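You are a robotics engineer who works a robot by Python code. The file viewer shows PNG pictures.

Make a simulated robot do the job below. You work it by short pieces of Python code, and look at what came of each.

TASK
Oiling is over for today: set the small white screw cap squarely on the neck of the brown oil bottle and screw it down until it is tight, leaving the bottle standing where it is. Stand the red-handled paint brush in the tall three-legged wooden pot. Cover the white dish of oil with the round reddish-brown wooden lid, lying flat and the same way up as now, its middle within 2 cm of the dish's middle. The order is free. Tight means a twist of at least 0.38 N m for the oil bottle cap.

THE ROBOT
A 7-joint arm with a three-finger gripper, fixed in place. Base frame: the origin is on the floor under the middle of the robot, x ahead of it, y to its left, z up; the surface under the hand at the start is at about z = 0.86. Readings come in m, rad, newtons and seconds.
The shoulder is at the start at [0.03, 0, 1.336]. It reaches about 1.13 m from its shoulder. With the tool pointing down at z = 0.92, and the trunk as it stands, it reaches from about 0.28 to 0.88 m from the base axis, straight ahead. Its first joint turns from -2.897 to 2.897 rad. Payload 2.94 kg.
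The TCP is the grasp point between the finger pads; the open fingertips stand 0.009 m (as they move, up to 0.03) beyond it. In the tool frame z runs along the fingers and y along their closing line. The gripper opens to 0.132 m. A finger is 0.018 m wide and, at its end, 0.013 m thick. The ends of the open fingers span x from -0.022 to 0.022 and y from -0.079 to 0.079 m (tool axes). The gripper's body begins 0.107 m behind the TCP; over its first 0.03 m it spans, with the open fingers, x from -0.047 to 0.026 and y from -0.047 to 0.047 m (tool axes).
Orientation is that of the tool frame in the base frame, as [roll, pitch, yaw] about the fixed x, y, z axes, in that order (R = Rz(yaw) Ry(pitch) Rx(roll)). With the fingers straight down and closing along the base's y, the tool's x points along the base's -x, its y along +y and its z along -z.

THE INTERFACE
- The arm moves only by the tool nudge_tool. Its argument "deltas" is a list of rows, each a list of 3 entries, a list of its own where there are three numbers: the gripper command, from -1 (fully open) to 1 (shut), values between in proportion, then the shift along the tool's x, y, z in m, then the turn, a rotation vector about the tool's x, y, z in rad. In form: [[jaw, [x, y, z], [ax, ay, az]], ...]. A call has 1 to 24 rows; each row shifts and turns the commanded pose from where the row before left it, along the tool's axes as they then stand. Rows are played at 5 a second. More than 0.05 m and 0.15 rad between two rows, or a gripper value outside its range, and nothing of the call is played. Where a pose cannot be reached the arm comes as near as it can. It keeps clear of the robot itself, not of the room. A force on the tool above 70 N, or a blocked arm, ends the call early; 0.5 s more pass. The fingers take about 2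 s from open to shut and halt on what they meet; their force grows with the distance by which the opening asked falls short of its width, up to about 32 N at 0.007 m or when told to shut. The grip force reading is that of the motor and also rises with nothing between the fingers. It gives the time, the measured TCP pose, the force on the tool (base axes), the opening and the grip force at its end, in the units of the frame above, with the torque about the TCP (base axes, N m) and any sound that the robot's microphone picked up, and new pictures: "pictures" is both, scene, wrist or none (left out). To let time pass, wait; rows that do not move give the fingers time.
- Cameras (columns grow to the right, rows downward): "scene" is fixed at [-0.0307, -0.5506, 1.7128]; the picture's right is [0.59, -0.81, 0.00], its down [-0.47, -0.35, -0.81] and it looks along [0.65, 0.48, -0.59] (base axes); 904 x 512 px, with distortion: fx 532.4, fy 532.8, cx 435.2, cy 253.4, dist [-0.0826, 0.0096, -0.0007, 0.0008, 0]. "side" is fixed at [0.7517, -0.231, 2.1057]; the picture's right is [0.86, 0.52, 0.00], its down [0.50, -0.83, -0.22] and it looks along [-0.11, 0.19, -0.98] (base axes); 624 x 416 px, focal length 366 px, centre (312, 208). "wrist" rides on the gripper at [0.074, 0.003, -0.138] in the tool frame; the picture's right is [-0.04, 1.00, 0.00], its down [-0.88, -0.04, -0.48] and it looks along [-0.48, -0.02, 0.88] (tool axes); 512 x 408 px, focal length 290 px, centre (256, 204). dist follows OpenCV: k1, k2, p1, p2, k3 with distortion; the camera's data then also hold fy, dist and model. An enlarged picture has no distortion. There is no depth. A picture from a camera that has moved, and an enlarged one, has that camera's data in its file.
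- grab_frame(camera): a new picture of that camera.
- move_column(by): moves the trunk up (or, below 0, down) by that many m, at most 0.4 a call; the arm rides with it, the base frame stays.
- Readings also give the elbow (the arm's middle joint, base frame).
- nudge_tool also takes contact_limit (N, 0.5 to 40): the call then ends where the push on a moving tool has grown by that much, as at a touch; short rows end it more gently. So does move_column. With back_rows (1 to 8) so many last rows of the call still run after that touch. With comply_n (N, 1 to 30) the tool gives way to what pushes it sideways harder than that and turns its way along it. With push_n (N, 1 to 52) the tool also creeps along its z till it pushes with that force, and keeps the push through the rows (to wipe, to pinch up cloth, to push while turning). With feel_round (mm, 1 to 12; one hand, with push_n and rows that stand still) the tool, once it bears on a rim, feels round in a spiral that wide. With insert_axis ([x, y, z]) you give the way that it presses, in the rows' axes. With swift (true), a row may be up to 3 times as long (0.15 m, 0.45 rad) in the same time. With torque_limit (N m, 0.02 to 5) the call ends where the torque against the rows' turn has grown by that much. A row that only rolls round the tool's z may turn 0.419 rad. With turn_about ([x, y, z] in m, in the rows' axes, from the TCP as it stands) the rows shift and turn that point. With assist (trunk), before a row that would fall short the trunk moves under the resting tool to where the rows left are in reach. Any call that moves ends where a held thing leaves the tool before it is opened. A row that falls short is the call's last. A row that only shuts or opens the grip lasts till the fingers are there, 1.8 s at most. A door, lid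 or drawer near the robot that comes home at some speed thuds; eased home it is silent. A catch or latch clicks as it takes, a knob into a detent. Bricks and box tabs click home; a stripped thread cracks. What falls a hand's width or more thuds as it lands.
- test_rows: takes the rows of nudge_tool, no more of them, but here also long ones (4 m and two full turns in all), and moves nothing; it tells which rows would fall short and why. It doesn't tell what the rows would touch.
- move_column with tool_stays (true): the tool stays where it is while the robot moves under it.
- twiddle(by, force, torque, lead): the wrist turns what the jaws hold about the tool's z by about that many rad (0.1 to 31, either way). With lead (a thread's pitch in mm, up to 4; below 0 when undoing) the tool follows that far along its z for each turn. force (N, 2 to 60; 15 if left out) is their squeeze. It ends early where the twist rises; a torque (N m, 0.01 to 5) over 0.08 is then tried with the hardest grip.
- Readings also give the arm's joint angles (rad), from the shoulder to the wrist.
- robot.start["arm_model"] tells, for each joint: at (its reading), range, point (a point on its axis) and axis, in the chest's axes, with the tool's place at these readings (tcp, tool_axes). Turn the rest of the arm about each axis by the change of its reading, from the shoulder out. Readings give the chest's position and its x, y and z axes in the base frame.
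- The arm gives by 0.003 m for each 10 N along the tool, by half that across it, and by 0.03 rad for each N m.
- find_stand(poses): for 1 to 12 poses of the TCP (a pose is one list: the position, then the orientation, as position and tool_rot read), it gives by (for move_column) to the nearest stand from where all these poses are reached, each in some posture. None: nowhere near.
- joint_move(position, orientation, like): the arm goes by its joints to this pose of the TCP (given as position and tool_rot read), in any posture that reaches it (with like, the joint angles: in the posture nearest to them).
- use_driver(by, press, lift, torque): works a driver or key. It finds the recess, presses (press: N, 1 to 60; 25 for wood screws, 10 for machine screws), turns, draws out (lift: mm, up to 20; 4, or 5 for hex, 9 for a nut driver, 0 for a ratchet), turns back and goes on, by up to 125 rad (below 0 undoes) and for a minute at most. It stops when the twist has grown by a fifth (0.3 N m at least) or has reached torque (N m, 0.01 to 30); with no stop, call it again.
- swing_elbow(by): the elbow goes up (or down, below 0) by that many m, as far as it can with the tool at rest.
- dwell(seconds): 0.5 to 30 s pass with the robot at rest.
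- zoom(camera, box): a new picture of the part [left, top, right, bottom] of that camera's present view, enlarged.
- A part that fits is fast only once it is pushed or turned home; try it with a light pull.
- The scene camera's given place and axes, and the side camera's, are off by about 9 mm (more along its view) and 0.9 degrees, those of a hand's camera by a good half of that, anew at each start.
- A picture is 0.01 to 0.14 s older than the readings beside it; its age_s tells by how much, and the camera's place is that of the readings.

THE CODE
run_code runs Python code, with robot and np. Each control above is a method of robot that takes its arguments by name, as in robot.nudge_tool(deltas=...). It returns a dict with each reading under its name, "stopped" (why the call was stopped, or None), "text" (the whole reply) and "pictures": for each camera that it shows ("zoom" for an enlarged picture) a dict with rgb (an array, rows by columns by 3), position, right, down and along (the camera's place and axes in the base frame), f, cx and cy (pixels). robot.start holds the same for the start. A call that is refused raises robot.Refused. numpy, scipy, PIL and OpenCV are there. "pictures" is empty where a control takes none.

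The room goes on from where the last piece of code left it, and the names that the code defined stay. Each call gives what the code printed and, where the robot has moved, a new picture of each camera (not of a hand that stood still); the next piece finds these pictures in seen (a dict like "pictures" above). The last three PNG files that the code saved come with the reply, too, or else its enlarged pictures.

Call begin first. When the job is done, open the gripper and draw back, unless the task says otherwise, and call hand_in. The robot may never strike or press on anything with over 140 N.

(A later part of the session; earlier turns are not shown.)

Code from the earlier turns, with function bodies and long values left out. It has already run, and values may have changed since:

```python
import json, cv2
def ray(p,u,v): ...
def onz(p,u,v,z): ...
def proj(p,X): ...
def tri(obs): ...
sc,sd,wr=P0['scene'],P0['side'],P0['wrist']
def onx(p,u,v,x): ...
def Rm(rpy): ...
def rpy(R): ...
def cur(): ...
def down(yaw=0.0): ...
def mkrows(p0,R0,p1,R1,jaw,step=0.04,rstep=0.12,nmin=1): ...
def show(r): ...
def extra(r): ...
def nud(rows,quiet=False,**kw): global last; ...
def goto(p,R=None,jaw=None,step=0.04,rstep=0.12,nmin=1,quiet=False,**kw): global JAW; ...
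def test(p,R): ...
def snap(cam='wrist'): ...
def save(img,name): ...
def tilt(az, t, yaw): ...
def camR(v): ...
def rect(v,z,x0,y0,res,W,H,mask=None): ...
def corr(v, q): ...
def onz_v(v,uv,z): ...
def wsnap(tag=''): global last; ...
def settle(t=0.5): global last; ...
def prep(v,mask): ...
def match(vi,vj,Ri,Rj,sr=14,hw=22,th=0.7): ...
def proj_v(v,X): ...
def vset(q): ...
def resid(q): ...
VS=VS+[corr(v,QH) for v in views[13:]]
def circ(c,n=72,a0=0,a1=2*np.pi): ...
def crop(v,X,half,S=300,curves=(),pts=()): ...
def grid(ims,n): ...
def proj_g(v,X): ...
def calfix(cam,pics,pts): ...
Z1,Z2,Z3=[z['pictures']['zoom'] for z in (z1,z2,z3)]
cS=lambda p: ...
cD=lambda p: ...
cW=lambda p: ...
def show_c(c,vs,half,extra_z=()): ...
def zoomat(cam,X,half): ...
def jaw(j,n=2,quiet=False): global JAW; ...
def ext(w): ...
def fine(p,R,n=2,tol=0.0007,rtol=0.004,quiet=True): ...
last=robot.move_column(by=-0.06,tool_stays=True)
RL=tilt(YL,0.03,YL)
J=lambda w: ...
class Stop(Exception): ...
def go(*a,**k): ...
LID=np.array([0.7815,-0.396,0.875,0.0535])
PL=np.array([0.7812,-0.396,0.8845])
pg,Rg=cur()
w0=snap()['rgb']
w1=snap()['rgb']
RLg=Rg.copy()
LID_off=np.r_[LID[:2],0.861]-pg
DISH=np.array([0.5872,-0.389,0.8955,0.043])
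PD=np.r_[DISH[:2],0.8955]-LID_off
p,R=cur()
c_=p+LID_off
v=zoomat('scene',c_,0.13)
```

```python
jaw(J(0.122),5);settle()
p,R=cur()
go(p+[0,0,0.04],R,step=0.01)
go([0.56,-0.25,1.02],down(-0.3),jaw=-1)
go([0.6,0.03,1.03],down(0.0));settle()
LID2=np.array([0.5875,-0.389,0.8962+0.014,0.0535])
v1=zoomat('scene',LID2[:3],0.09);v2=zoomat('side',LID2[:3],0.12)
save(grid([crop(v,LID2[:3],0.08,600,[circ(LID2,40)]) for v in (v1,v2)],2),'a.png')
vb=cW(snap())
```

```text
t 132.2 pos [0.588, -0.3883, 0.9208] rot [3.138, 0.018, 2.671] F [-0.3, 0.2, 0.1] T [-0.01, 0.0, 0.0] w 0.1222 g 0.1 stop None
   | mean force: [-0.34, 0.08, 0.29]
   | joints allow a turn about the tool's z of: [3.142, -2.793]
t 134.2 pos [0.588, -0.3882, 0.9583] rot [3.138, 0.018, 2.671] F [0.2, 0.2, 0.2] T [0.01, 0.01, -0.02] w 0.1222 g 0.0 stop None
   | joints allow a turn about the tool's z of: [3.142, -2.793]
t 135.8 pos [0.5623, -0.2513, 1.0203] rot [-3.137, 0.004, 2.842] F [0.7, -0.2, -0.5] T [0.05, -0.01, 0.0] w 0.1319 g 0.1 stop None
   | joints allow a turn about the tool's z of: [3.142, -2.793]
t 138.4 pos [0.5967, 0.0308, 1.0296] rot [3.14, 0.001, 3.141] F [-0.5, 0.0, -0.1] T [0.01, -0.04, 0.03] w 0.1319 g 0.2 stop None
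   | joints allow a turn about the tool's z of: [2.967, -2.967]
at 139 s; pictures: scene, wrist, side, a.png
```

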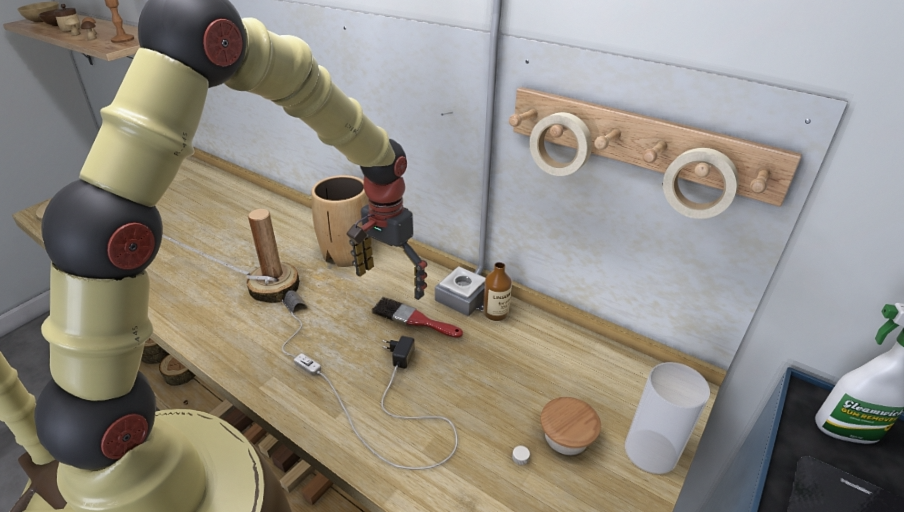

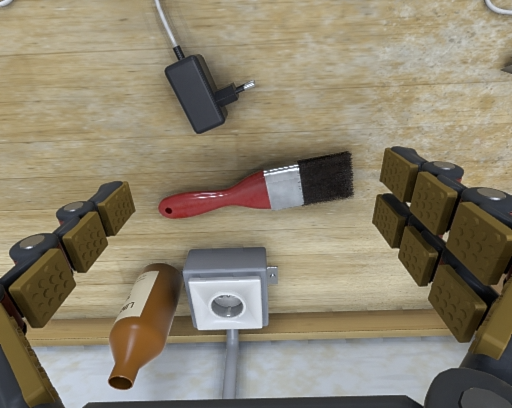

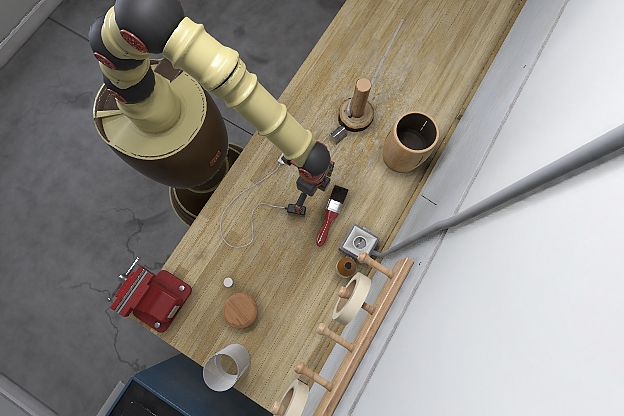

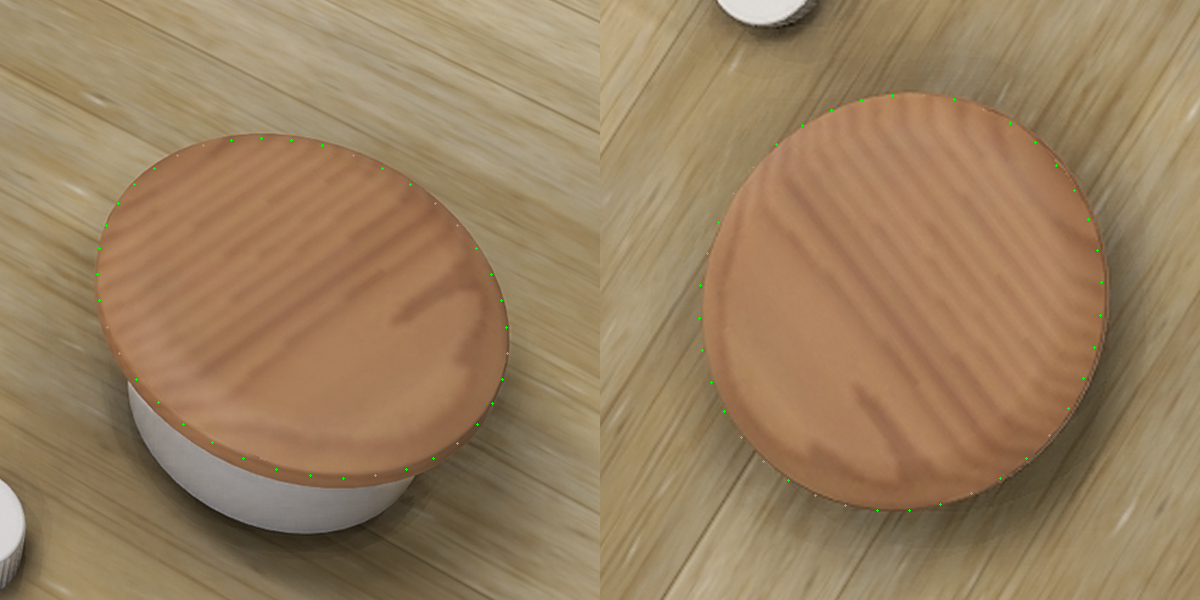

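```python
vz=zoomat('wrist',[0.67,0.03,0.87],0.12)
im,_=rect(vz,0.874,0.60,-0.09,0.00025,960,560)
im=im.copy()
for x in np.arange(0.60,0.74,0.02):
    for y in np.arange(-0.08,0.15,0.02): cv2.circle(im,(int((y+0.09)/0.00025),int((x-0.6)/0.00025)),2,(0,255,0),-1)
save(im,'a.png')
go([0.62,0.1,1.2],down(0.3))
go([0.76,0.33,1.17],tilt(0.43,0.0,0.43));settle()
vp1=cW(snap())
go([0.80,0.365,1.19],tilt(0.43,-0.0,0.43));settle()
vp2=cW(snap())
POT=np.array([0.777,0.355,1.055,0.058])
vpz=zoomat('wrist',[0.777,0.355,1.03],0.08)
g=vpz['rgb'].astype(float)/255
save(np.hstack([vp1['rgb'],(255*g**0.45).astype(np.uint8)]),'b.png')
save(grid([crop(v,POT[:3],0.09,400,[circ(POT,40)]) for v in (vp1,vp2,VS[0],cS(Z3),cD(sd))],3),'c.png')
```

```text
t 140.9 pos [0.6218, 0.0993, 1.2031] rot [-3.136, -0.001, -2.838] F [0.0, -0.2, -0.4] T [0.03, -0.03, -0.06] w 0.1319 g 0.1 stop None
   | joints allow a turn about the tool's z of: [3.142, -2.793]
t 143.5 pos [0.7616, 0.3307, 1.1682] rot [-3.141, -0.004, -2.714] F [0.4, 0.2, 0.6] T [-0.03, 0.01, 0.0] w 0.1319 g 0.0 stop None
   | joints allow a turn about the tool's z of: [2.967, -2.967]
t 146.1 pos [0.7899, 0.3559, 1.1826] rot [3.138, -0.004, -2.714] F [-0.4, -1.0, -0.2] T [0.01, 0.0, 0.01] w 0.1319 g 0.0 stop None
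   | out of reach, approached as far as the arm can: row 2 (row 2: the arm is stretched; short by 0.019 m and 0.0 rad)
   | joints allow a turn about the tool's z of: [2.967, -2.967]
at 147 s; pictures: scene, wrist, side, a.png, b.png, c.png
```

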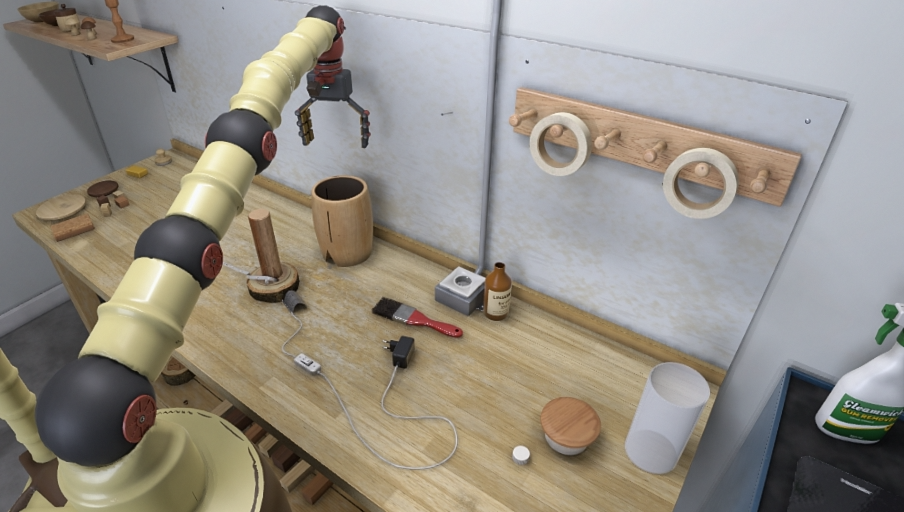

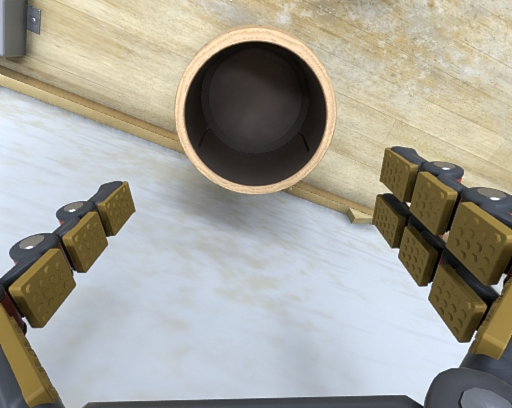

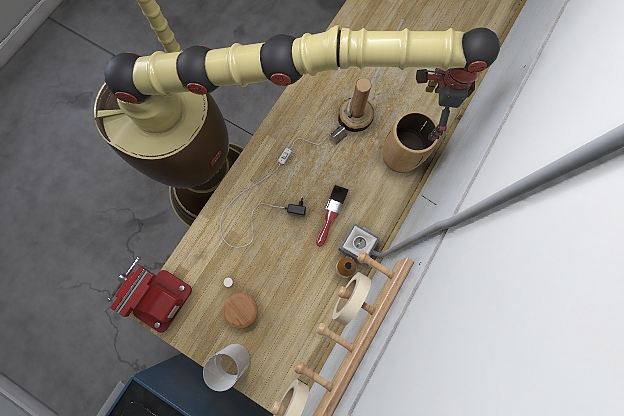

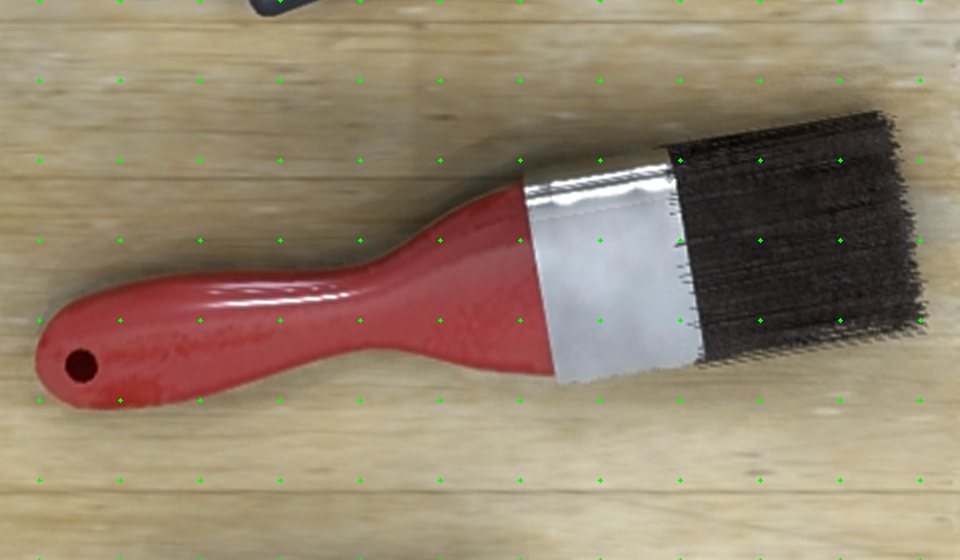

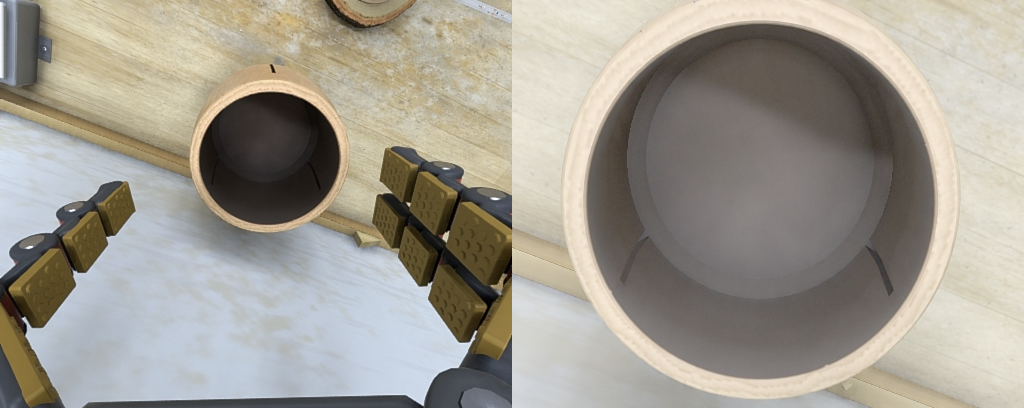

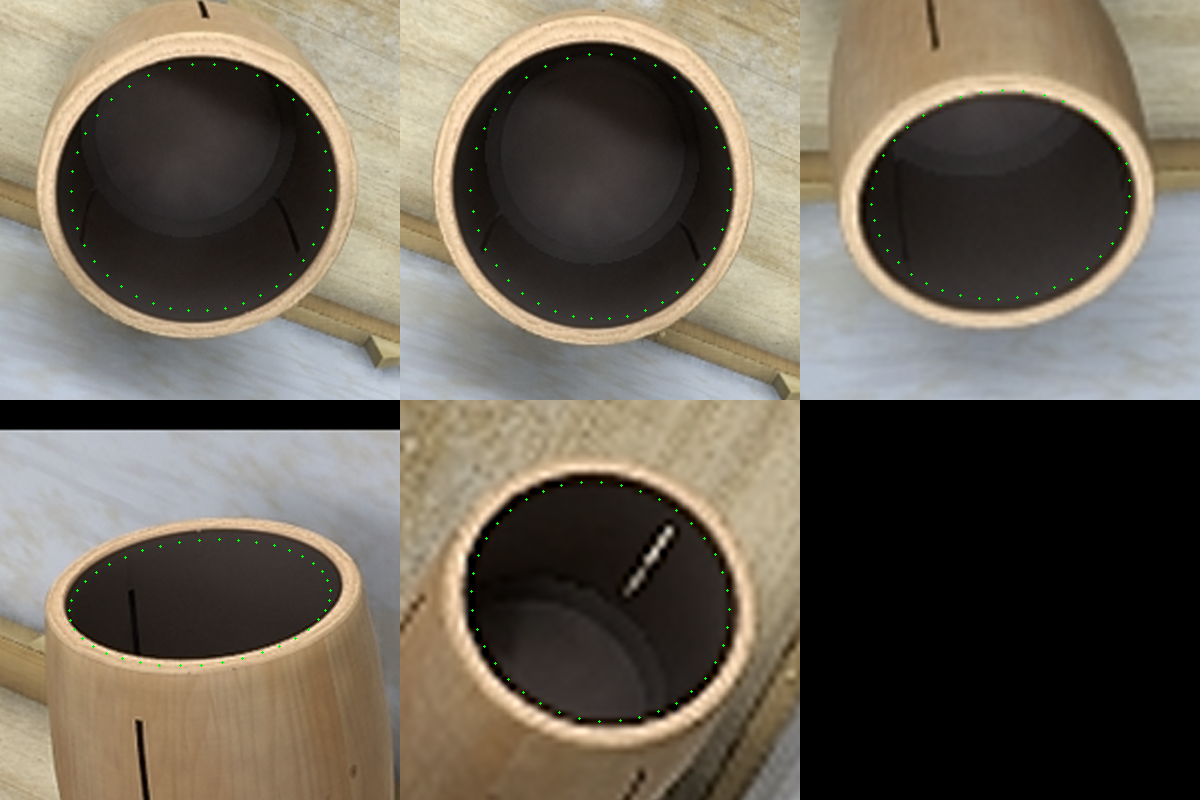

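```python
go([0.68,0.25,1.2],down(0.3))
POT=np.array([0.778,0.353,1.058,0.062])
ims=[]
for zf,rf in [(0.90,0.058),(0.915,0.056),(0.93,0.054)]:
    for v in (vpz,vp1,VS[0],cD(sd)):
        w=dict(v);w['rgb']=(255*(v['rgb']/255.)**0.45).astype(np.uint8)
        ims.append(crop(w,[*POT[:2],1.02],0.085,370,[circ(POT,40),circ([*POT[:2],zf,rf],40)]))
save(grid(ims,4),'a.png')
# brush thickness from two views
print(tri([(cS(Z3),533,378),(vb,300.5,205)]),tri([(cS(Z3),637,436),(vb,167,210)]))
```

```text
t 149.2 pos [0.6739, 0.2454, 1.1996] rot [3.139, 0.007, -2.836] F [-0.7, 0.6, 0.3] T [0.01, -0.01, 0.04] w 0.1319 g 0.1 stop None
   | joints allow a turn about the tool's z of: [2.793, -2.967]
(array([0.7279, 0.0859, 0.8254]), [0.0105, 0.0105]) (array([ 0.6907, -0.0714,  0.8743]), [0.0002, 0.0002])
at 149 s; pictures: scene, wrist, side, a.png
```

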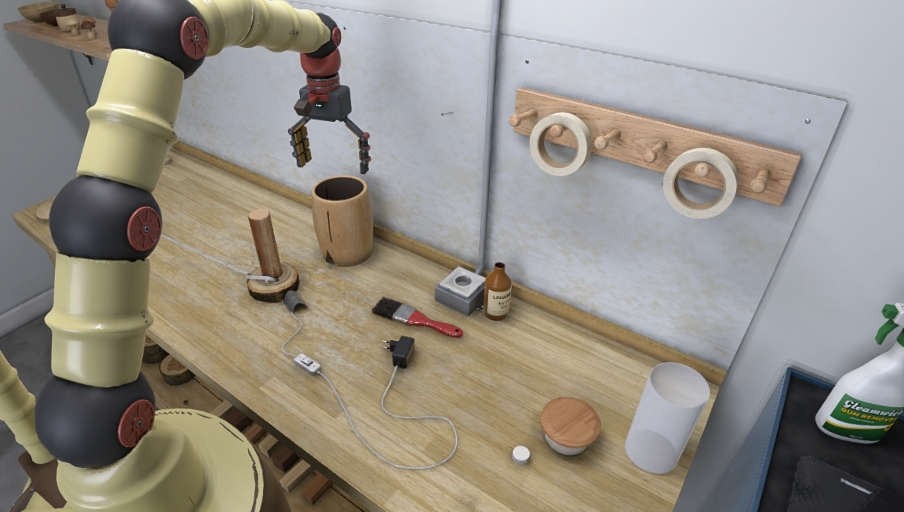

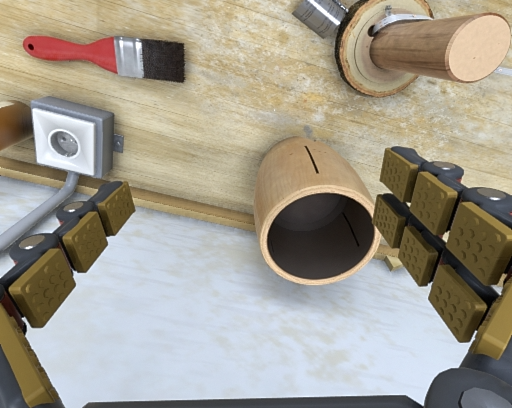

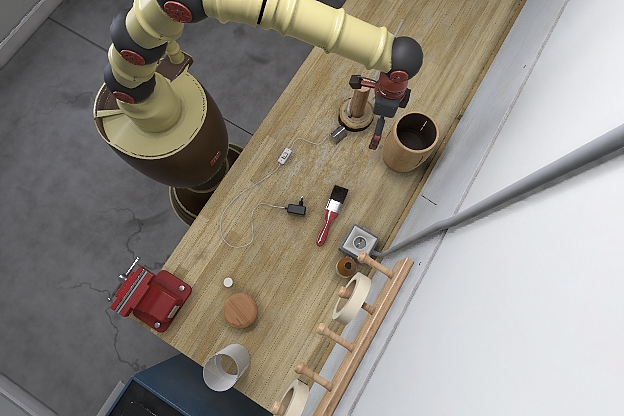

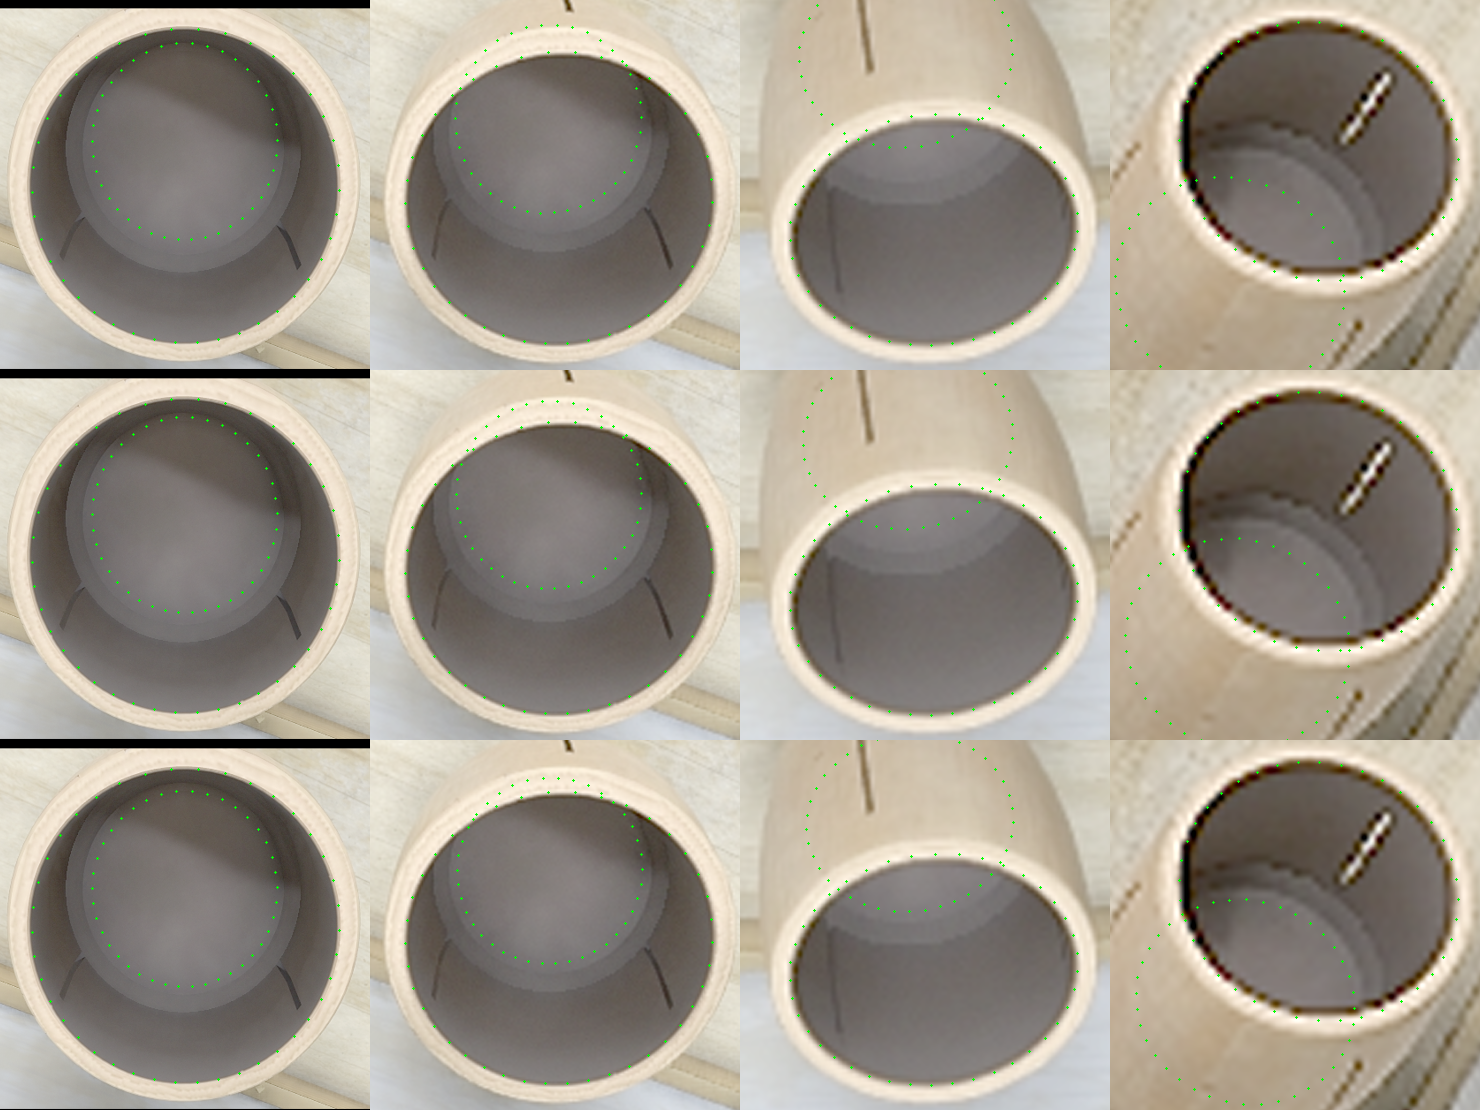

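```python
BE=np.array([0.6915,-0.081]);bd=np.array([-0.160,0.987]);bd/=np.linalg.norm(bd)
YB=np.arctan2(bd[1],bd[0]);print(YB)
G=BE+bd*0.151;print(G)
RB=down(YB)
go([0.64,0.1,1.08],down(0.9),jaw=J(0.08))
go([*G,0.96],RB)
fine([*G,0.93],RB)
v=cW(snap());p,R=cur()
line=[[*(BE+bd*s+np.array([bd[1],-bd[0]])*w),0.874] for s in np.arange(0,0.223,0.006) for w in (-0.025,0,0.025)]
save(crop(v,[*G,0.874],0.1,800,[line],[[p[0],p[1],0.874]]),'a.png')
print(last['text'])
```

```text
1.7315057042040474
[0.6673 0.0681]
t 151.4 pos [0.6424, 0.1005, 1.0786] rot [3.139, -0.005, -2.245] F [0.4, -0.2, -0.6] T [0.0, -0.04, 0.03] w 0.0801 g 0.1 stop None
   | joints allow a turn about the tool's z of: [3.665, -2.269]
t 153.3 pos [0.6649, 0.0685, 0.9613] rot [-3.137, -0.001, -1.411] F [-0.1, -0.1, 1.4] T [-0.02, -0.01, 0.04] w 0.0801 g 0.1 stop None
   | joints allow a turn about the tool's z of: [4.538, -1.396]
fine err [-0.9372  0.3458  1.3   ] [6.8149 1.7054 0.089 ]
t: 156.7
position: [0.6664, 0.0684, 0.9313]
tool_rot: [3.141, 0.007, -1.41]
wrist_force: [0.1, 0.5, 0.5]
mean force: [0.22, -0.26, 0.03]
wrist_torque: [-0.02, 0.02, 0.0]
width: 0.0801
grasp_force: 0.1
joint angles: [-0.103, 0.625, 0.297, 1.513, 0.012, 0.703, -1.637]
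elbow: [0.361, 0.0355, 1.4906]
trunk travel left (down, up): [-0.272, 0.268]
chest position: [0.0072, 0.0027, 1.206]
chest axes: [[1.0, 0.0, -0.0058], [0.0, 1.0, -0.0015], [0.0058, 0.0015, 1.0]]
at 157 s; pictures: scene, wrist, side, a.png
```

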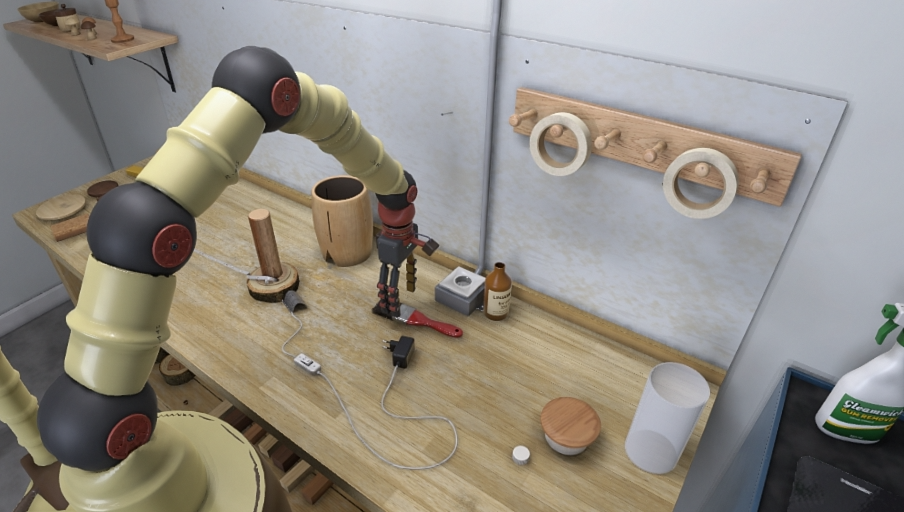

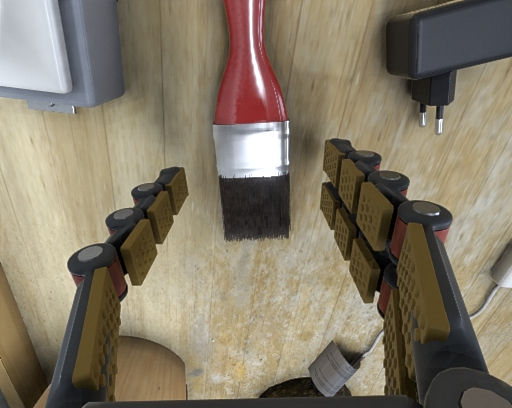

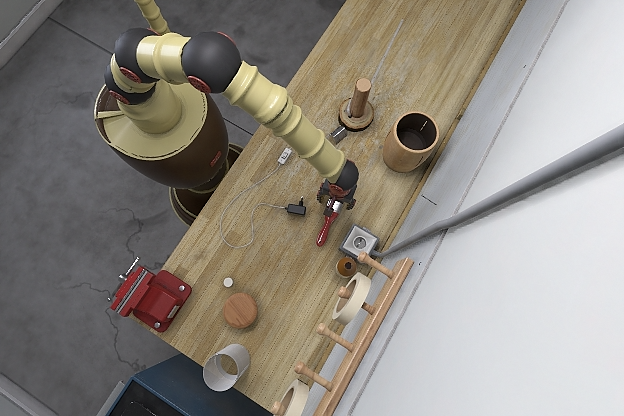

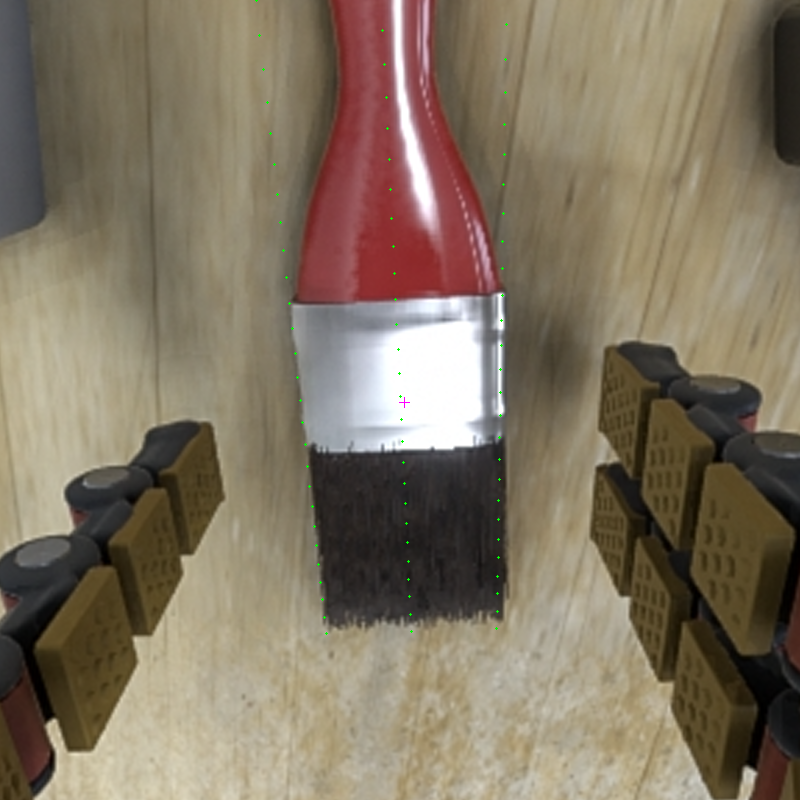

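```python
PB=np.array([*(BE+bd*0.150),0.8925])
go(PB,RB,step=0.004,contact_limit=5)
fine(PB,RB,n=1)
jaw(1,6);settle();show(last);extra(last)
pg,Rg=cur();w0=snap()['rgb']
BR_end=Rg.T@(np.r_[BE,0.869]-pg);BR_ax=Rg.T@np.r_[bd,0];print(BR_end,BR_ax)
go(pg+[0,0,0.01],Rg,step=0.003);settle(1);show(last);extra(last)
w1=snap()['rgb'];save(np.hstack([w0,w1]),'a.png')
```

```text
t 160.0 pos [0.6662, 0.0655, 0.8932] rot [3.14, -0.005, -1.409] F [0.0, 0.1, 0.0] T [0.02, -0.03, 0.01] w 0.0801 g 0.0 stop None
   | joints allow a turn about the tool's z of: [4.538, -1.396]
fine err [ 0.4028 -0.1671 -0.1   ] [-5.1908  0.7692  1.083 ]
t 164.0 pos [0.6682, 0.0676, 0.895] rot [3.136, -0.004, -1.41] F [0.4, -0.3, 2.5] T [-0.18, -0.05, 0.0] w 0.0507 g 31.0 stop None
   | mean force: [-0.1, -0.08, 1.17]
   | joints allow a turn about the tool's z of: [4.538, -1.396]
t 164.5 pos [0.6682, 0.0676, 0.895] rot [3.136, -0.004, -1.41] F [-0.2, -0.5, 3.0] T [-0.2, -0.04, -0.01] w 0.0507 g 31.3 stop None
   | mean force: [0.74, -0.43, 2.33]
[0.1503 0.0006 0.0266] [-1.     -0.0001 -0.004 ]
t 165.7 pos [0.6693, 0.0675, 0.9025] rot [3.137, 0.004, -1.412] F [-0.3, -0.7, -0.4] T [0.0, 0.03, 0.01] w 0.0507 g 31.1 stop None
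   | joints allow a turn about the tool's z of: [4.538, -1.396]
t 166.7 pos [0.6693, 0.0675, 0.9025] rot [3.137, 0.004, -1.412] F [-0.4, -0.1, 0.7] T [0.04, -0.01, -0.02] w 0.0507 g 30.9 stop None
   | mean force: [-0.19, -0.02, -0.68]
at 167 s; pictures: scene, wrist, side, a.png
```

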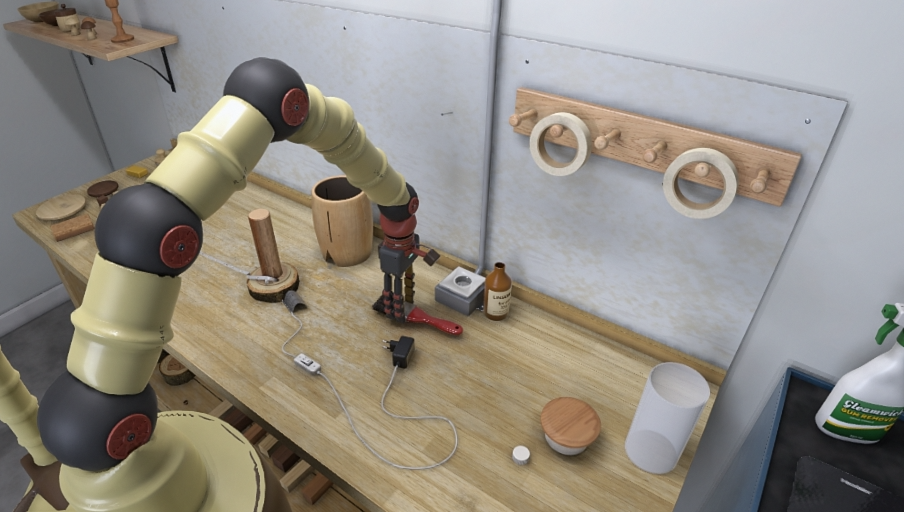

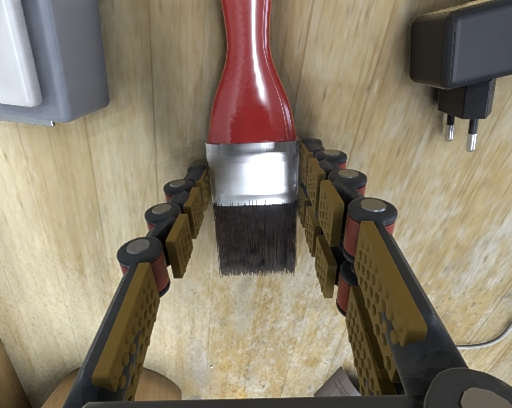

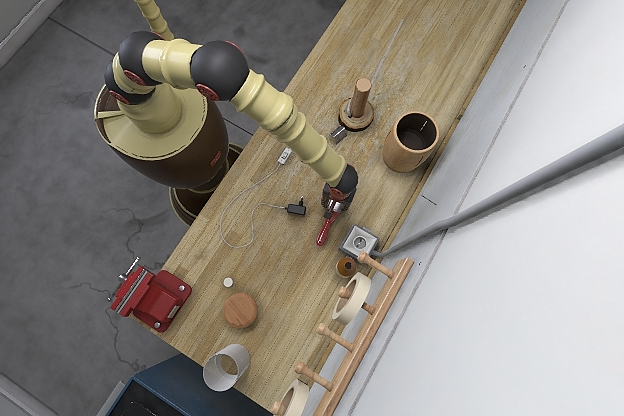

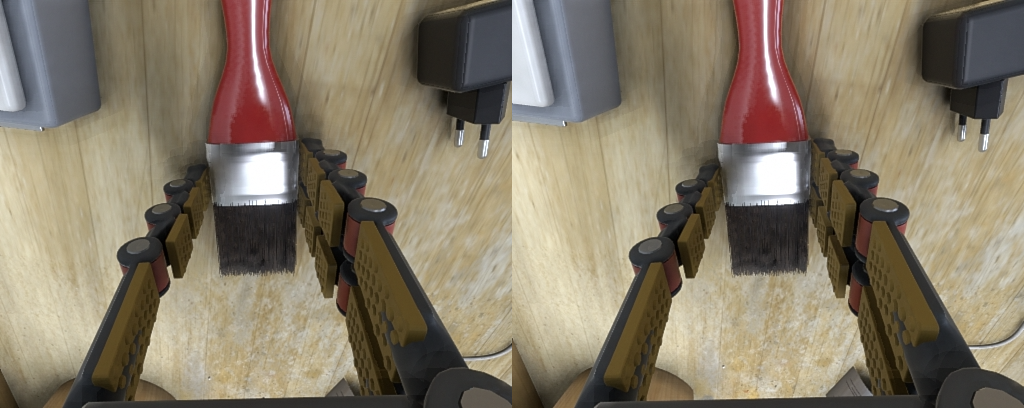

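```python
p,R=cur()
go([0.65,0.07,1.12],R,step=0.025)
AZ=0.52;AL=0.2
go([0.66,0.12,1.22],down(AZ),step=0.025,rstep=0.1)
RP=tilt(AZ,np.pi/2-AL,AZ)
u_=np.array([np.cos(AZ),np.sin(AZ),0])
Eend=np.r_[POT[:2],0.93]+u_*0.010
PP=Eend-RP@BR_end;print(PP,RP@BR_ax)
test([0.72,0.26,1.26],RP)
go([0.72,0.26,1.26],RP,step=0.02,rstep=0.09)
test(PP+[0,0,0.16],RP)
go(PP+[0,0,0.16],RP,step=0.02);settle();print(last['text'])
test(PP,RP)
p,R=cur()
line=[[p+R@(BR_end+BR_ax*s+np.array([0,w,0])) for s in np.arange(0,0.223,0.01) for w in (-0.025,0,0.025)],circ(POT,40)]
v1=zoomat('scene',[*POT[:2],1.15],0.2);v2=zoomat('side',[*POT[:2],1.12],0.2)
save(grid([crop(v,[*POT[:2],1.15],0.19,700,line) for v in (v1,v2)],2),'a.png')
```

```text
t 169.0 pos [0.6468, 0.0696, 1.1198] rot [3.137, 0.004, -1.412] F [-0.2, 0.5, -0.3] T [0.01, 0.03, -0.01] w 0.0507 g 31.1 stop None
   | joints allow a turn about the tool's z of: [4.538, -1.396]
t 172.2 pos [0.6605, 0.1214, 1.2199] rot [-3.135, -0.002, -2.619] F [-0.4, 0.7, -0.4] T [0.03, 0.0, 0.0] w 0.0507 g 31.1 stop None
   | joints allow a turn about the tool's z of: [3.316, -2.618]
[0.7903 0.3593 1.0826] [0.169  0.0967 0.9809]
every row is in reach
t 175.8 pos [0.7211, 0.2617, 1.262] rot [3.133, 1.38, -2.631] F [0.0, -0.2, -1.7] T [0.0, 0.01, 0.0] w 0.0507 g 30.7 stop None
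   | joints allow a turn about the tool's z of: [5.76, -0.524]
every row is in reach
t 177.9 pos [0.7884, 0.356, 1.2424] rot [3.138, 1.367, -2.625] F [0.1, -0.8, -0.4] T [-0.03, 0.03, -0.01] w 0.0507 g 31.1 stop None
   | joints allow a turn about the tool's z of: [5.76, -0.524]
t: 178.4
position: [0.7872, 0.3579, 1.2422]
tool_rot: [3.14, 1.367, -2.621]
wrist_force: [-0.3, -0.4, -0.9]
mean force: [0.3, 0.06, -0.7]
wrist_torque: [-0.01, -0.03, 0.0]
width: 0.0507
grasp_force: 30.6
joint angles: [-0.401, -0.223, 1.553, 0.67, 2.662, 0.257, -2.698]
elbow: [0.1916, 0.0691, 1.4343]
trunk travel left (down, up): [-0.268, 0.272]
chest position: [0.0042, 0.0026, 1.2043]
chest axes: [[1.0, 0.0, -0.0043], [0.0, 1.0, -0.0026], [0.0043, 0.0026, 1.0]]
every row is in reach
at 178 s; pictures: scene, wrist, side, a.png
```

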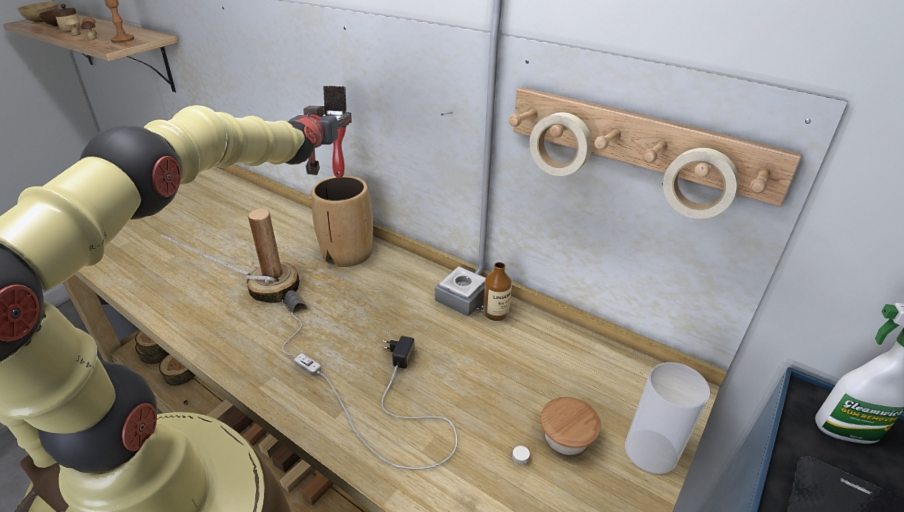

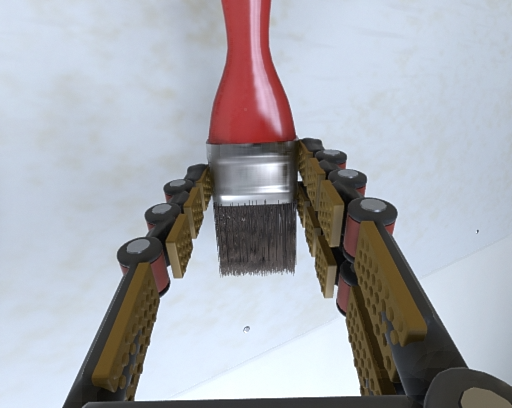

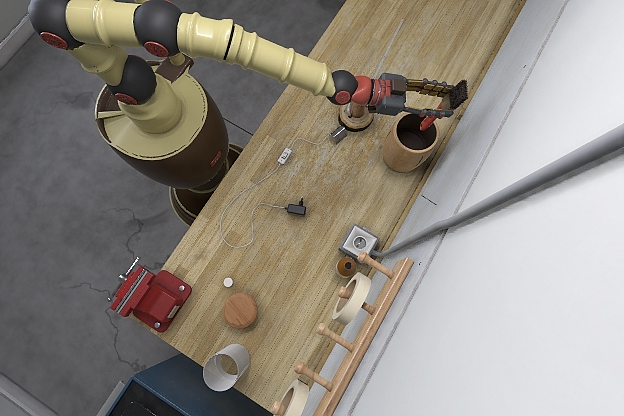

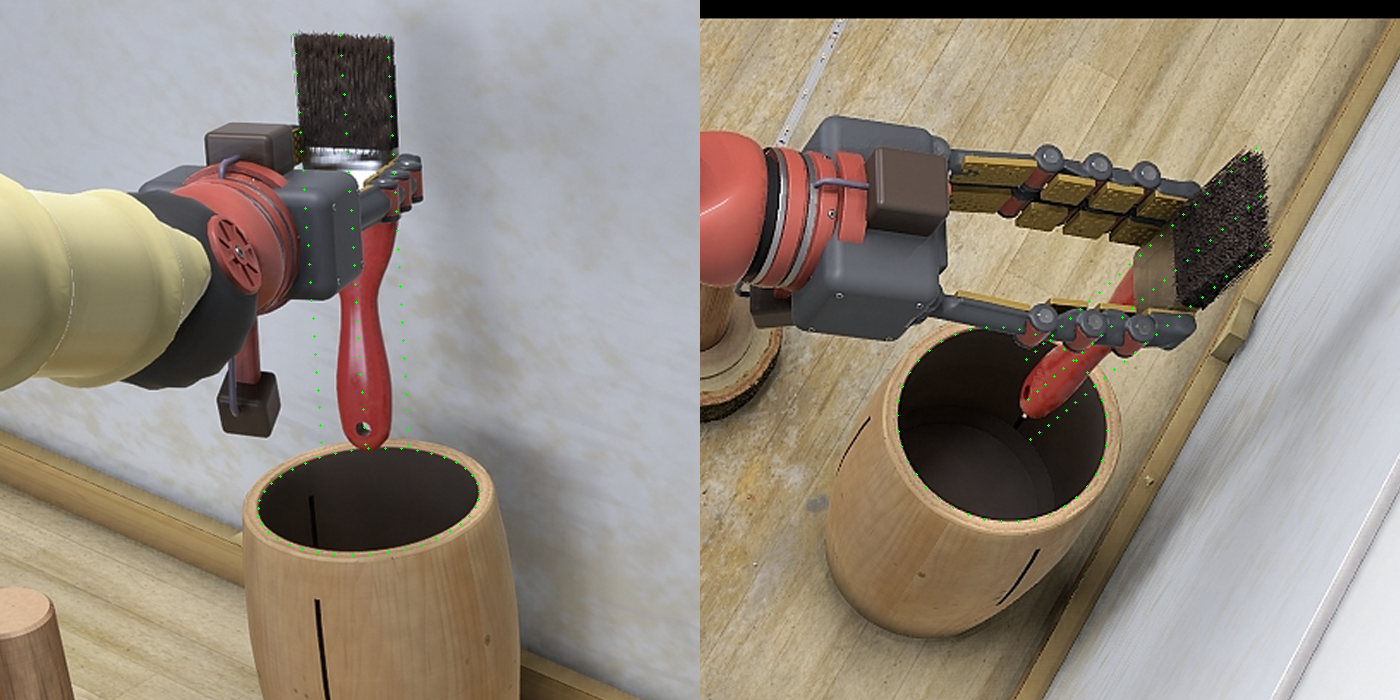

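```python
go(PP+[0,0,0.10],RP,step=0.01,contact_limit=4);print(last['joint angles'])
go(PP+[0,0,0.05],RP,step=0.01,contact_limit=4);print(last['joint angles'])
go(PP+[0,0,0.018],RP,step=0.006,contact_limit=4);print(last['joint angles'])
settle();p,R=cur()
line=[[p+R@(BR_end+BR_ax*s+np.array([0,w,0])) for s in np.arange(0,0.223,0.01) for w in (-0.025,0,0.025)],circ(POT,40)]
v1=zoomat('scene',[*POT[:2],1.07],0.16);v2=zoomat('side',[*POT[:2],1.07],0.16)
save(grid([crop(v,[*POT[:2],1.07],0.15,700,line) for v in (v1,v2)],2),'a.png')
```

```text
t 181.6 pos [0.7919, 0.3591, 1.183] rot [3.138, 1.366, -2.625] F [1.1, -0.6, -0.9] T [-0.03, 0.01, 0.01] w 0.0507 g 30.5 stop None
   | joints allow a turn about the tool's z of: [5.76, -0.175]
[-0.401, -0.117, 1.62, 0.613, 2.806, 0.363, -2.85]
t 184.1 pos [0.7898, 0.3583, 1.1328] rot [3.133, 1.372, -2.626] F [0.0, 0.9, -0.3] T [-0.01, 0.02, 0.01] w 0.0507 g 30.7 stop None
   | joints allow a turn about the tool's z of: [5.76, 0.0]
[-0.403, -0.049, 1.651, 0.579, 2.859, 0.433, -2.906]
t 186.0 pos [0.7915, 0.3592, 1.1013] rot [3.136, 1.371, -2.625] F [-0.2, -0.9, -0.8] T [0.0, 0.03, 0.01] w 0.0507 g 31.1 stop None
   | joints allow a turn about the tool's z of: [0.0, 0.0]
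[-0.4, 0.016, 1.658, 0.553, 2.878, 0.475, -2.929]
at 186 s; pictures: scene, wrist, side, a.png
```

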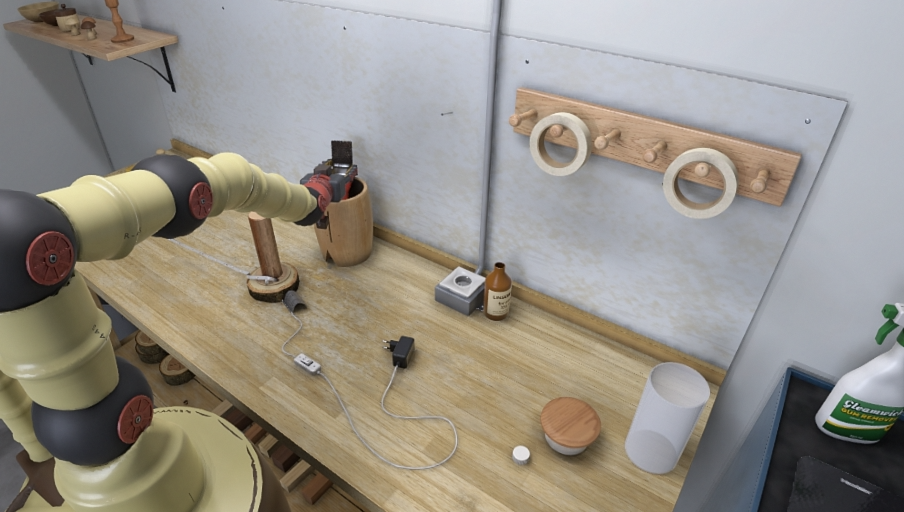

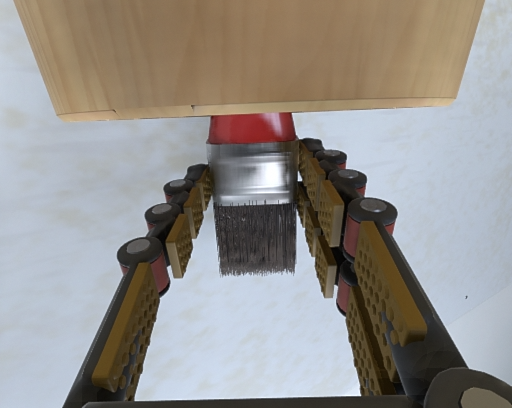

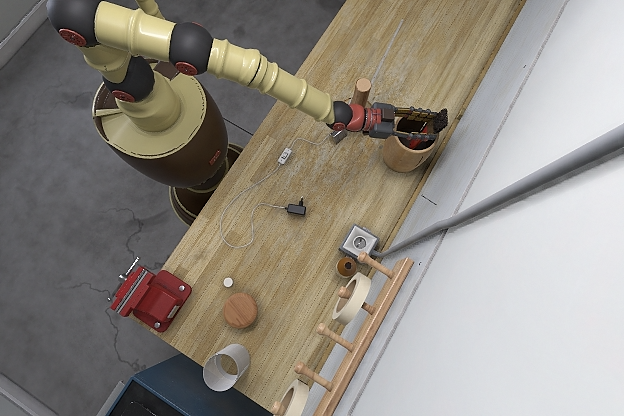

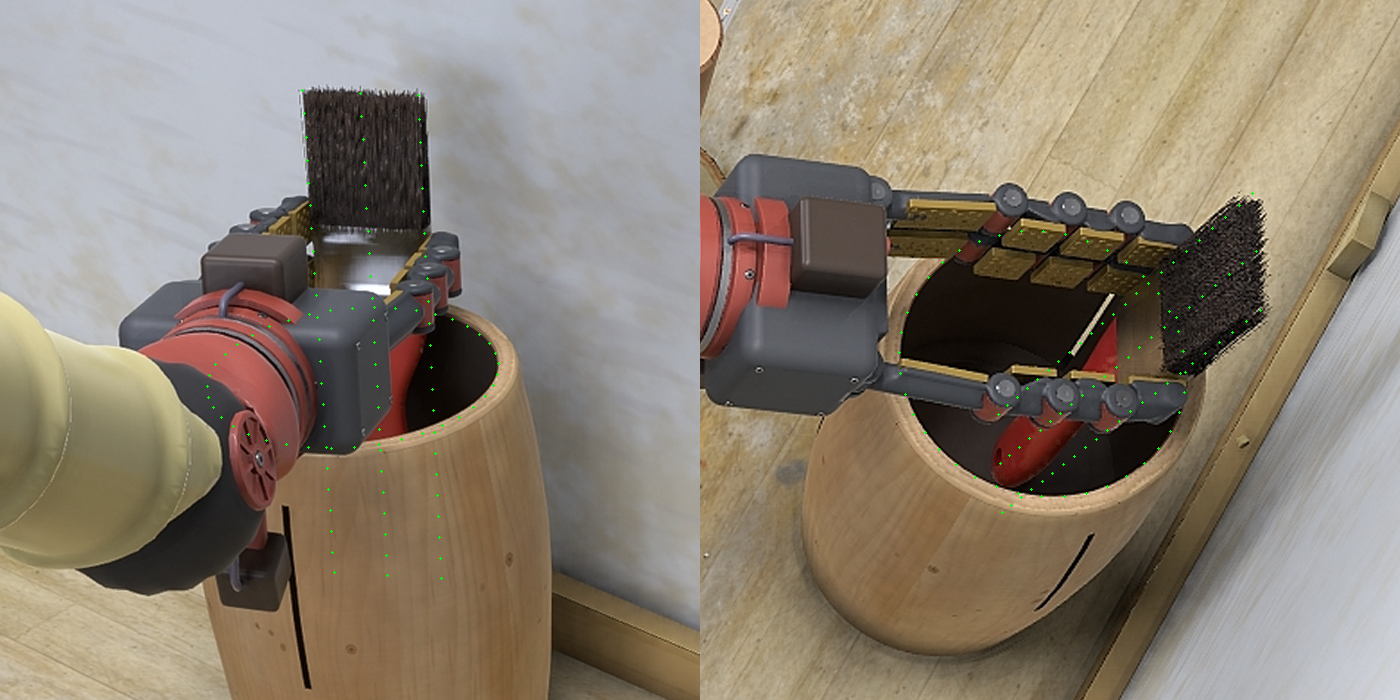

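```python
last=robot.move_column(by=-0.027,contact_limit=2.5);show(last);extra(last)
settle();show(last);extra(last)
p,R=cur();print('handle end',p+R@BR_end)
```

```text
t 188.4 pos [0.7925, 0.3586, 1.085] rot [3.136, 1.37, -2.627] F [1.1, 1.0, 1.0] T [0.03, -0.03, 0.02] w 0.0507 g 31.3 stop the force on the tool changed by as much as was asked; the commanded pose is now the measured one
   | stopped: the force on the tool changed by as much as was asked; the commanded pose is now the measured one
t 189.0 pos [0.792, 0.3584, 1.085] rot [3.136, 1.374, -2.629] F [0.8, 0.0, 1.1] T [0.03, -0.01, 0.0] w 0.0507 g 31.0 stop None
   | mean force: [0.4, 0.13, 1.12]
handle end [0.7887 0.3575 0.9324]
at 189 s; pictures: scene, wrist, side
```

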